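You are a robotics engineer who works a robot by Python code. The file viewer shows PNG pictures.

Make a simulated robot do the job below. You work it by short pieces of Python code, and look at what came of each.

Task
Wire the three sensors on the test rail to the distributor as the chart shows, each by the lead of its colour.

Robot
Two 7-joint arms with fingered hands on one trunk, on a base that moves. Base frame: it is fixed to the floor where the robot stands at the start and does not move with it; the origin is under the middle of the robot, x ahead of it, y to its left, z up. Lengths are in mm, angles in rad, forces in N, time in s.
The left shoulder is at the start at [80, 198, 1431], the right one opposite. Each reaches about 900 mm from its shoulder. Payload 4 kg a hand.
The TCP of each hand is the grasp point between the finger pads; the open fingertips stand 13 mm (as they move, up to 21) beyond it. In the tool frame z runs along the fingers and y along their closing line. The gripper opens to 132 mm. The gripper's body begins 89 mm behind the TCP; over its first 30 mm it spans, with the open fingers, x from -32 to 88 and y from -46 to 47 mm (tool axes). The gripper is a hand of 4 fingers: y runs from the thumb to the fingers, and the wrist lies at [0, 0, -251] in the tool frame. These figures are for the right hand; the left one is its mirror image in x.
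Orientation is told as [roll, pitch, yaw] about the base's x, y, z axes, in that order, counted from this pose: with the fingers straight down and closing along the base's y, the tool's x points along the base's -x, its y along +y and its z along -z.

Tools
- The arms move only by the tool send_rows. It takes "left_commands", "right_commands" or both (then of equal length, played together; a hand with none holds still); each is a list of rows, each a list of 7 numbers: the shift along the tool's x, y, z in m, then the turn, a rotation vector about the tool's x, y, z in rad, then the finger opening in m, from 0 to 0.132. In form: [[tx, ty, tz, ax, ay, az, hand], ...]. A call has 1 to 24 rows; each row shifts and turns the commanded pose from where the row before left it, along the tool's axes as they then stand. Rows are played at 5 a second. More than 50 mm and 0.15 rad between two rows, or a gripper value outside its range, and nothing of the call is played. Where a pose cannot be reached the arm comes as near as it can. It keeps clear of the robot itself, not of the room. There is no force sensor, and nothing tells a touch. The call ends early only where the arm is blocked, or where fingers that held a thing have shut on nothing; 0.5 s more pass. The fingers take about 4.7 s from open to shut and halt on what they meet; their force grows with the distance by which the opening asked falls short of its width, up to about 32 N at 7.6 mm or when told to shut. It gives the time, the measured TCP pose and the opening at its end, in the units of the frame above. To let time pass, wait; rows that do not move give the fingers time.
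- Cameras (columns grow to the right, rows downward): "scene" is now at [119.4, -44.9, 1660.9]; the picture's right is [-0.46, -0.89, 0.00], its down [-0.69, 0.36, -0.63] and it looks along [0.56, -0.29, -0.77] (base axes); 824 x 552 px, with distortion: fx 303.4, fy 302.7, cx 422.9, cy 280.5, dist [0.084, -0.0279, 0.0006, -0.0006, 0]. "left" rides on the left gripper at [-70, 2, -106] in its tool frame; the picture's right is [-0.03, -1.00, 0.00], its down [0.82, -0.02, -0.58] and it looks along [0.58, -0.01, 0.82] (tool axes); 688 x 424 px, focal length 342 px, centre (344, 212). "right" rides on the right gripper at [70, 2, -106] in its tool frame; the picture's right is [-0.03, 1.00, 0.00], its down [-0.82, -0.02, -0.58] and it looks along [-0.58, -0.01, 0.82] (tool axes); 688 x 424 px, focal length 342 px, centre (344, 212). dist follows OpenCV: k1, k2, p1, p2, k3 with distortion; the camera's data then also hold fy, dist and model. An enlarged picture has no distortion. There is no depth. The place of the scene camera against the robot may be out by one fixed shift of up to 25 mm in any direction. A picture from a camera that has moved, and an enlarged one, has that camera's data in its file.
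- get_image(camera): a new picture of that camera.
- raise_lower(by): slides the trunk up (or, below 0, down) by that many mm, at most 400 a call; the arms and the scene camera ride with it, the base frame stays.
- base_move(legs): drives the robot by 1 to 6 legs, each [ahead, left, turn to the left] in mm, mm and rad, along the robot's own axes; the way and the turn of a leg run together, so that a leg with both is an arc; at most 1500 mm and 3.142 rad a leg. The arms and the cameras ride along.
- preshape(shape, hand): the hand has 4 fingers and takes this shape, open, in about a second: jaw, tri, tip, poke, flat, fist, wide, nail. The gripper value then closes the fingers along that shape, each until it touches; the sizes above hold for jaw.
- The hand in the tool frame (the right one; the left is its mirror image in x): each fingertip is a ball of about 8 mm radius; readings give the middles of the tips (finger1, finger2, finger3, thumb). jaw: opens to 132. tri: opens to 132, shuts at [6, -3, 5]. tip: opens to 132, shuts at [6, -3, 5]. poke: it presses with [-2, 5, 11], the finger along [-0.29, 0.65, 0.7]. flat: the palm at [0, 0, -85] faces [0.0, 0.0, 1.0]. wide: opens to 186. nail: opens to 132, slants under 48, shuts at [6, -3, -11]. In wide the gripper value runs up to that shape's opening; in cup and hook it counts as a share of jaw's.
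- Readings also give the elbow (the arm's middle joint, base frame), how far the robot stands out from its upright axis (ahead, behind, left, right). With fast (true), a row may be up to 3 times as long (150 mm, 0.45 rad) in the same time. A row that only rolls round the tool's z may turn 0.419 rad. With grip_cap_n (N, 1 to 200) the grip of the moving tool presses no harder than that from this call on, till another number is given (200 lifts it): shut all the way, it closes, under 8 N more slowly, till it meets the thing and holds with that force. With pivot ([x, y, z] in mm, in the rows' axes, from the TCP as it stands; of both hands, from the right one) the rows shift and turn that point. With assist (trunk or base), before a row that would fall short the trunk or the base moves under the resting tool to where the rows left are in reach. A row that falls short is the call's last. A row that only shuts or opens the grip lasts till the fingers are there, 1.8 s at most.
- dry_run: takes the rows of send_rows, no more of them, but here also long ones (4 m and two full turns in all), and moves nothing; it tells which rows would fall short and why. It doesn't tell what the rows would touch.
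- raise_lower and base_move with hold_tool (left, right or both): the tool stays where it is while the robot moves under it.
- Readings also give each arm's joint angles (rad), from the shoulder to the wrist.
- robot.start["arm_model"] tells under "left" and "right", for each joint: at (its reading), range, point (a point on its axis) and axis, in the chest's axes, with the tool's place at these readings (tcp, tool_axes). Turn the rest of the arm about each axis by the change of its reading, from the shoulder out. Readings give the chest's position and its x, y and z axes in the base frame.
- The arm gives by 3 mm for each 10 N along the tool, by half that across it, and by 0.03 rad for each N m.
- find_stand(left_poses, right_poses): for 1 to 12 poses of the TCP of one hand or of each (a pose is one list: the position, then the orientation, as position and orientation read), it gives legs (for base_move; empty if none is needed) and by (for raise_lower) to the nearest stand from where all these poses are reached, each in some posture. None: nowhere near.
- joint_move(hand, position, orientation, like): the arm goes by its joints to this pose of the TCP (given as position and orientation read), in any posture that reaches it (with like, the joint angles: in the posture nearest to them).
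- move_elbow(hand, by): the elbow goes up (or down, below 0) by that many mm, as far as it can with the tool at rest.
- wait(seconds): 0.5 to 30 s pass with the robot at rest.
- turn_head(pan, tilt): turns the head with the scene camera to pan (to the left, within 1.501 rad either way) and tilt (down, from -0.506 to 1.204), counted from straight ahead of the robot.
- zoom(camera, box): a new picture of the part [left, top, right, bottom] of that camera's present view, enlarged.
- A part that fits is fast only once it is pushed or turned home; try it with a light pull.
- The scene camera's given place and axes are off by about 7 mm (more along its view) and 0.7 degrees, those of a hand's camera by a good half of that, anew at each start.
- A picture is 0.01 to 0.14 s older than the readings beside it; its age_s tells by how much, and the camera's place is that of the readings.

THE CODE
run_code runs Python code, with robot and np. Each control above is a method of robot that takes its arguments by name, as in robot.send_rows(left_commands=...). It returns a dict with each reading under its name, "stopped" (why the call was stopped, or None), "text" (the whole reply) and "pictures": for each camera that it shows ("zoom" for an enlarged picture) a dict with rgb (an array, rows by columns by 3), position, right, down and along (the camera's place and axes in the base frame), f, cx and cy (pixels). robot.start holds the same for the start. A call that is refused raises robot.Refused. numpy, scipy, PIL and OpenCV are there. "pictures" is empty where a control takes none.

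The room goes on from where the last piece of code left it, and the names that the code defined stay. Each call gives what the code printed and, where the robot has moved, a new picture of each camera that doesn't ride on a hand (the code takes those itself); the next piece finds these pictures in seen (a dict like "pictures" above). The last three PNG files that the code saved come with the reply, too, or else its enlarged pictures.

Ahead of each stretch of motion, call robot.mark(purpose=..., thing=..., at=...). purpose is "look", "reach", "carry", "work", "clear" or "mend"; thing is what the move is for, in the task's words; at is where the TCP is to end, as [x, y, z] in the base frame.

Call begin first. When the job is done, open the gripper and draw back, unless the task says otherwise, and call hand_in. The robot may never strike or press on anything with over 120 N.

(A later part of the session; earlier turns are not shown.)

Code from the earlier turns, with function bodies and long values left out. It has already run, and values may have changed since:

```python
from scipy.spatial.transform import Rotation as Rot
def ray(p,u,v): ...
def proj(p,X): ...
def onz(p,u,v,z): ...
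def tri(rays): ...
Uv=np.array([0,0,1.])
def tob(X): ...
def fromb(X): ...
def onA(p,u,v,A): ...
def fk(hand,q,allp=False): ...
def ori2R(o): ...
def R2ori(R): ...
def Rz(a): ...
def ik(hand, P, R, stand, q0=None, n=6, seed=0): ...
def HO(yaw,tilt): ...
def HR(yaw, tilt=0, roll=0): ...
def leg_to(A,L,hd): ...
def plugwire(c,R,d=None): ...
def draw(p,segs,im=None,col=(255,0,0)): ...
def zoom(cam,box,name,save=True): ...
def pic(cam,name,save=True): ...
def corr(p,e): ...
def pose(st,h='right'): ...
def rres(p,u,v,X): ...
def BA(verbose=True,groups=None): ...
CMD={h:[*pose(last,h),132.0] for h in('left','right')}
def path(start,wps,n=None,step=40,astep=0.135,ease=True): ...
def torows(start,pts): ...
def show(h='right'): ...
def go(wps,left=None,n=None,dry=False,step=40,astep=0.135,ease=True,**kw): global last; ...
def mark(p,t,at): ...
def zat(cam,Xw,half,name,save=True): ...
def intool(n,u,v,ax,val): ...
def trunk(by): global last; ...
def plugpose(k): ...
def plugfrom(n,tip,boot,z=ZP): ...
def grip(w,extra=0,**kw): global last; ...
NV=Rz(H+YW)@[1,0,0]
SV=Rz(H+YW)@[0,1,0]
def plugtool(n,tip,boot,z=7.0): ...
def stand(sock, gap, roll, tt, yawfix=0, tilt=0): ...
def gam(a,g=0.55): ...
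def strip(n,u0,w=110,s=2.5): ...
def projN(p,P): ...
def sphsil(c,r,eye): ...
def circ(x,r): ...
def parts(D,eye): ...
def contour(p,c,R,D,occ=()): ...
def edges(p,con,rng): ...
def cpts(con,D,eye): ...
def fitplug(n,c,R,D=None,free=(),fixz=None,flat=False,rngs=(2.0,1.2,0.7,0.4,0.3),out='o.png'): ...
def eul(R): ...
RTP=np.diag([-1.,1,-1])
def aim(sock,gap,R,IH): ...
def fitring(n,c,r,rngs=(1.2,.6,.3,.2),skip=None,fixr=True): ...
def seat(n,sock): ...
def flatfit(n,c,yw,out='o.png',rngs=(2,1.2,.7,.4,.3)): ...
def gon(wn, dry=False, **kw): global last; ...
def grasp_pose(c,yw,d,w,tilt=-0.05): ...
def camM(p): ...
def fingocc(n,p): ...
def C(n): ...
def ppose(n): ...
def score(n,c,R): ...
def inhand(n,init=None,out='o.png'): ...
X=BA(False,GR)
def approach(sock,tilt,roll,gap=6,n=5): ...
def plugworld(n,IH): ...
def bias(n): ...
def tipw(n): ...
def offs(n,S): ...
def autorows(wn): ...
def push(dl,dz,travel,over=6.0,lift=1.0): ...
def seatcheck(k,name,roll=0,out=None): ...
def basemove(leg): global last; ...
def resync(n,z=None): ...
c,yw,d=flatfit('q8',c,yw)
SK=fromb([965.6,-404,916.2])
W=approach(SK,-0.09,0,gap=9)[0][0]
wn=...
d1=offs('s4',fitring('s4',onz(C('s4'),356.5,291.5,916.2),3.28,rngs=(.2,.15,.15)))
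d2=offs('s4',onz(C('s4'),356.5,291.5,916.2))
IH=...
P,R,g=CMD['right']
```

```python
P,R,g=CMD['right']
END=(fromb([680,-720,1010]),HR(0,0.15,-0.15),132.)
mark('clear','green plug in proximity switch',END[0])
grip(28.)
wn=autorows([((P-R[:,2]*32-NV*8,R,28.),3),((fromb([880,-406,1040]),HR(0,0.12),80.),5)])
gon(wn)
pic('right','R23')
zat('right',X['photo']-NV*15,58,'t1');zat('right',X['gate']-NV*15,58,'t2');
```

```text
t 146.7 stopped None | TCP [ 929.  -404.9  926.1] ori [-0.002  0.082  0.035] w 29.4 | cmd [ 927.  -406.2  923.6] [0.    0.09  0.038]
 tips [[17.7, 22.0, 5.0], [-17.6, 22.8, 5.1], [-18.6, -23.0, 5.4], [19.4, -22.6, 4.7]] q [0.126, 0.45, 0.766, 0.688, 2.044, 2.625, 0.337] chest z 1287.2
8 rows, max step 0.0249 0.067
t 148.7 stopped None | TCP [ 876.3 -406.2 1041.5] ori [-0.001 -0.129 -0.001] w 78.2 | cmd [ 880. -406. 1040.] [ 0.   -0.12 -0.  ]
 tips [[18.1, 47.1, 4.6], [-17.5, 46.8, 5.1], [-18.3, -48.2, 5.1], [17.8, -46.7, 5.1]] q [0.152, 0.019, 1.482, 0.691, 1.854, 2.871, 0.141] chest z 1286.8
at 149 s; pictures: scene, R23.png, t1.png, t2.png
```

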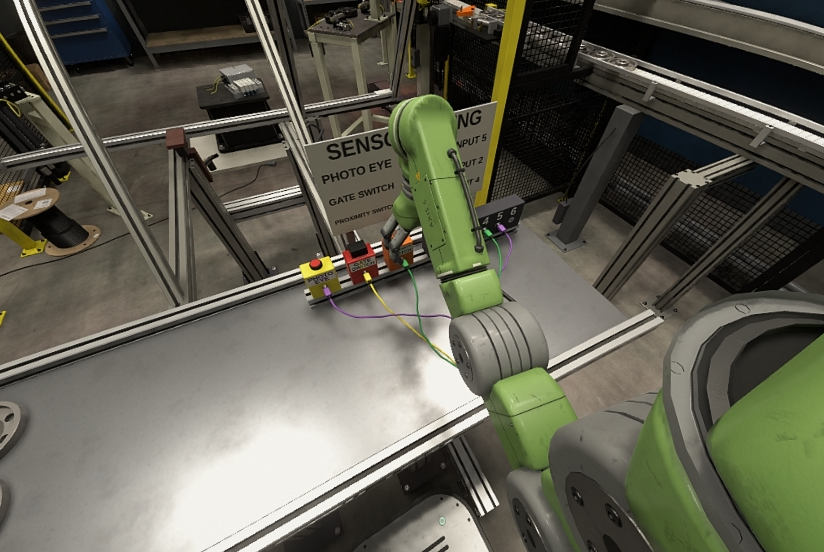

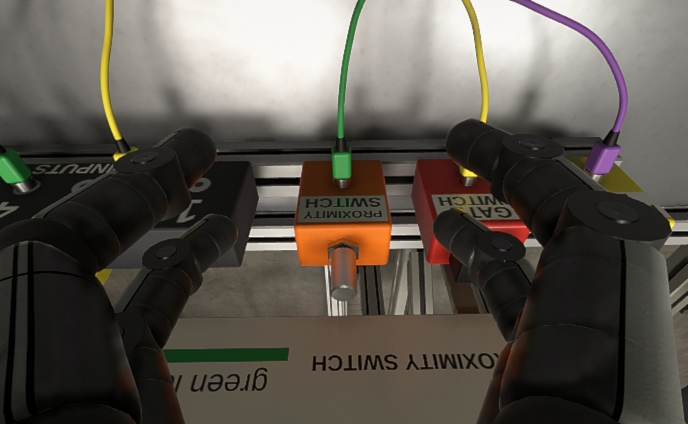

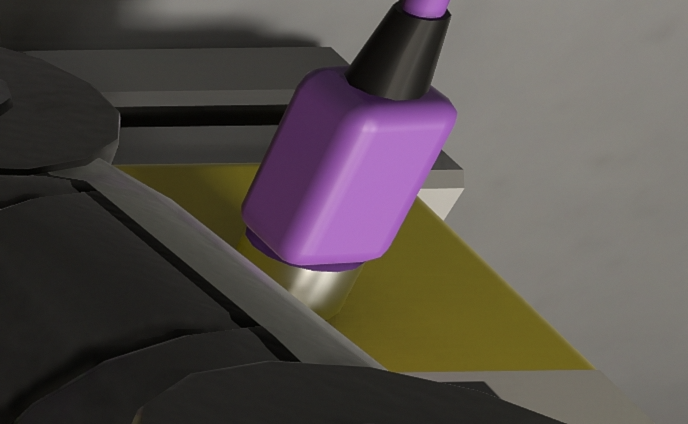

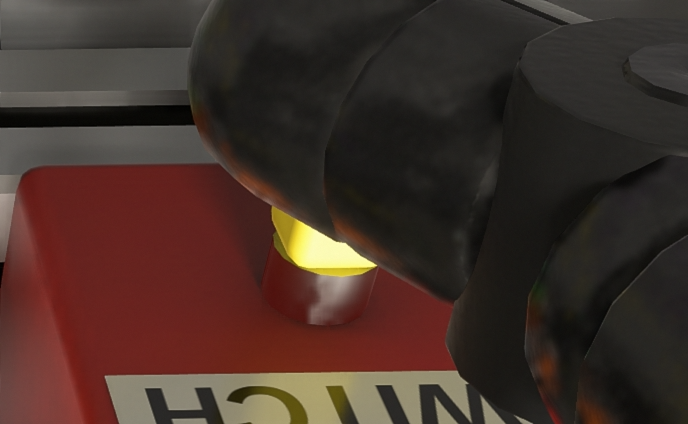

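```python
END=(fromb([690,-770,1020]),HR(0,0.15,-0.2),132.)
wn=[(END,13)]
gon(wn,dry=True)
mark('clear','sensor leads',END[0]);gon(wn)
zoom('scene',[415,195,535,275],'u1');zoom('scene',[298,230,424,314],'u2');zoom('scene',[270,190,570,400],'u3');
```

```text
13 rows, max step 0.0473 0.016
every row is in reach
right fingertips at the last pose, as now bent (base frame): [[435.0, -888.0, 1003.0], [469.0, -897.0, 1009.0], [442.0, -986.0, 1027.0], [408.0, -976.0, 1022.0]]
13 rows, max step 0.0473 0.016
t 152.4 stopped None | TCP [ 689.3 -770.1 1020.6] ori [-0.202 -0.155  0.03 ] w 132.0 | cmd [ 690. -770. 1020.] [-0.202 -0.147  0.03 ]
 tips [[17.9, 74.6, 6.9], [-18.0, 74.8, 6.0], [-18.9, -73.8, 5.6], [18.2, -75.0, 4.7]] q [1.012, 0.014, 1.351, 0.813, 2.196, 2.485, -0.4] chest z 1287.1
at 152 s; pictures: scene, u1.png, u2.png, u3.png
```

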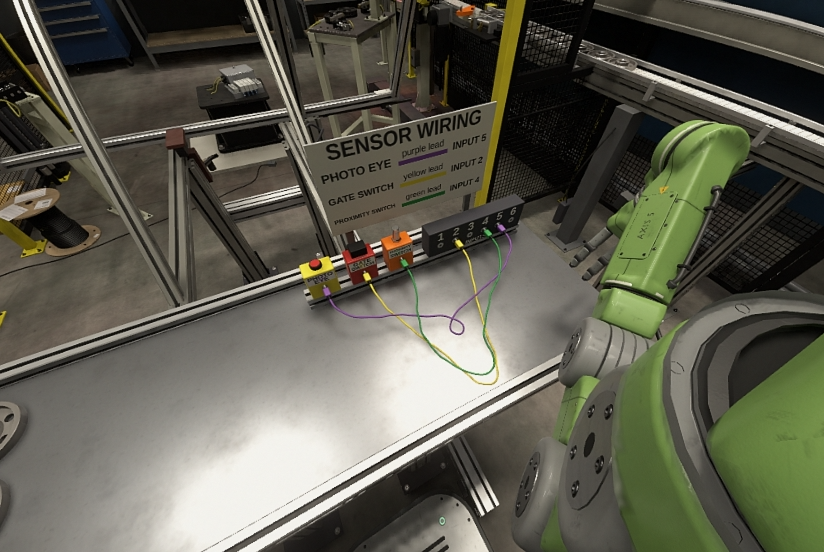

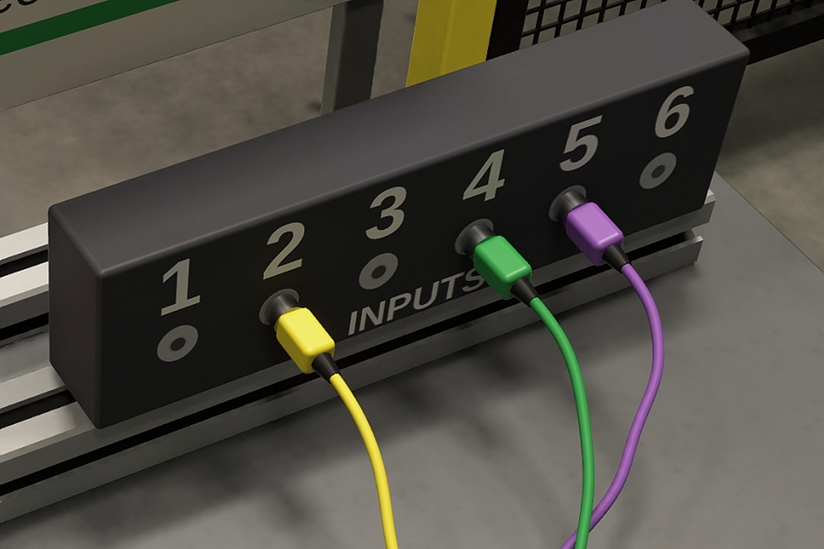

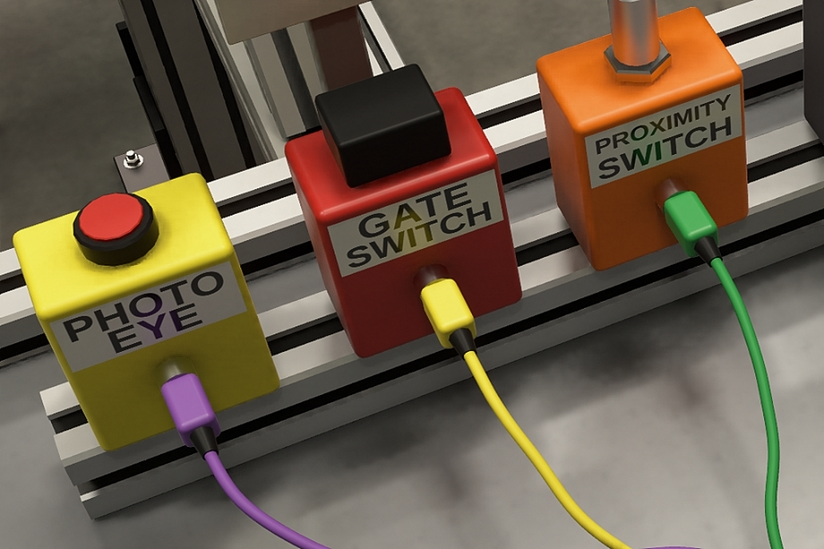

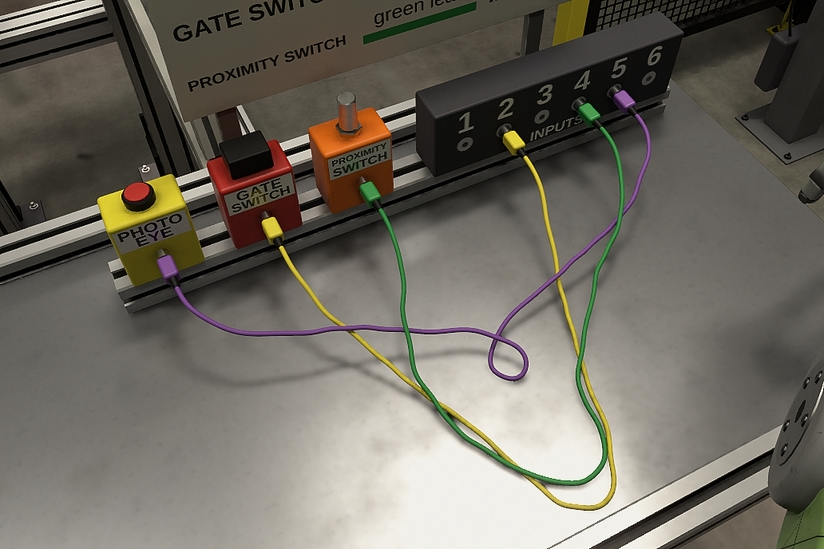

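Request:
hand_in()

```text
Handed in.
```

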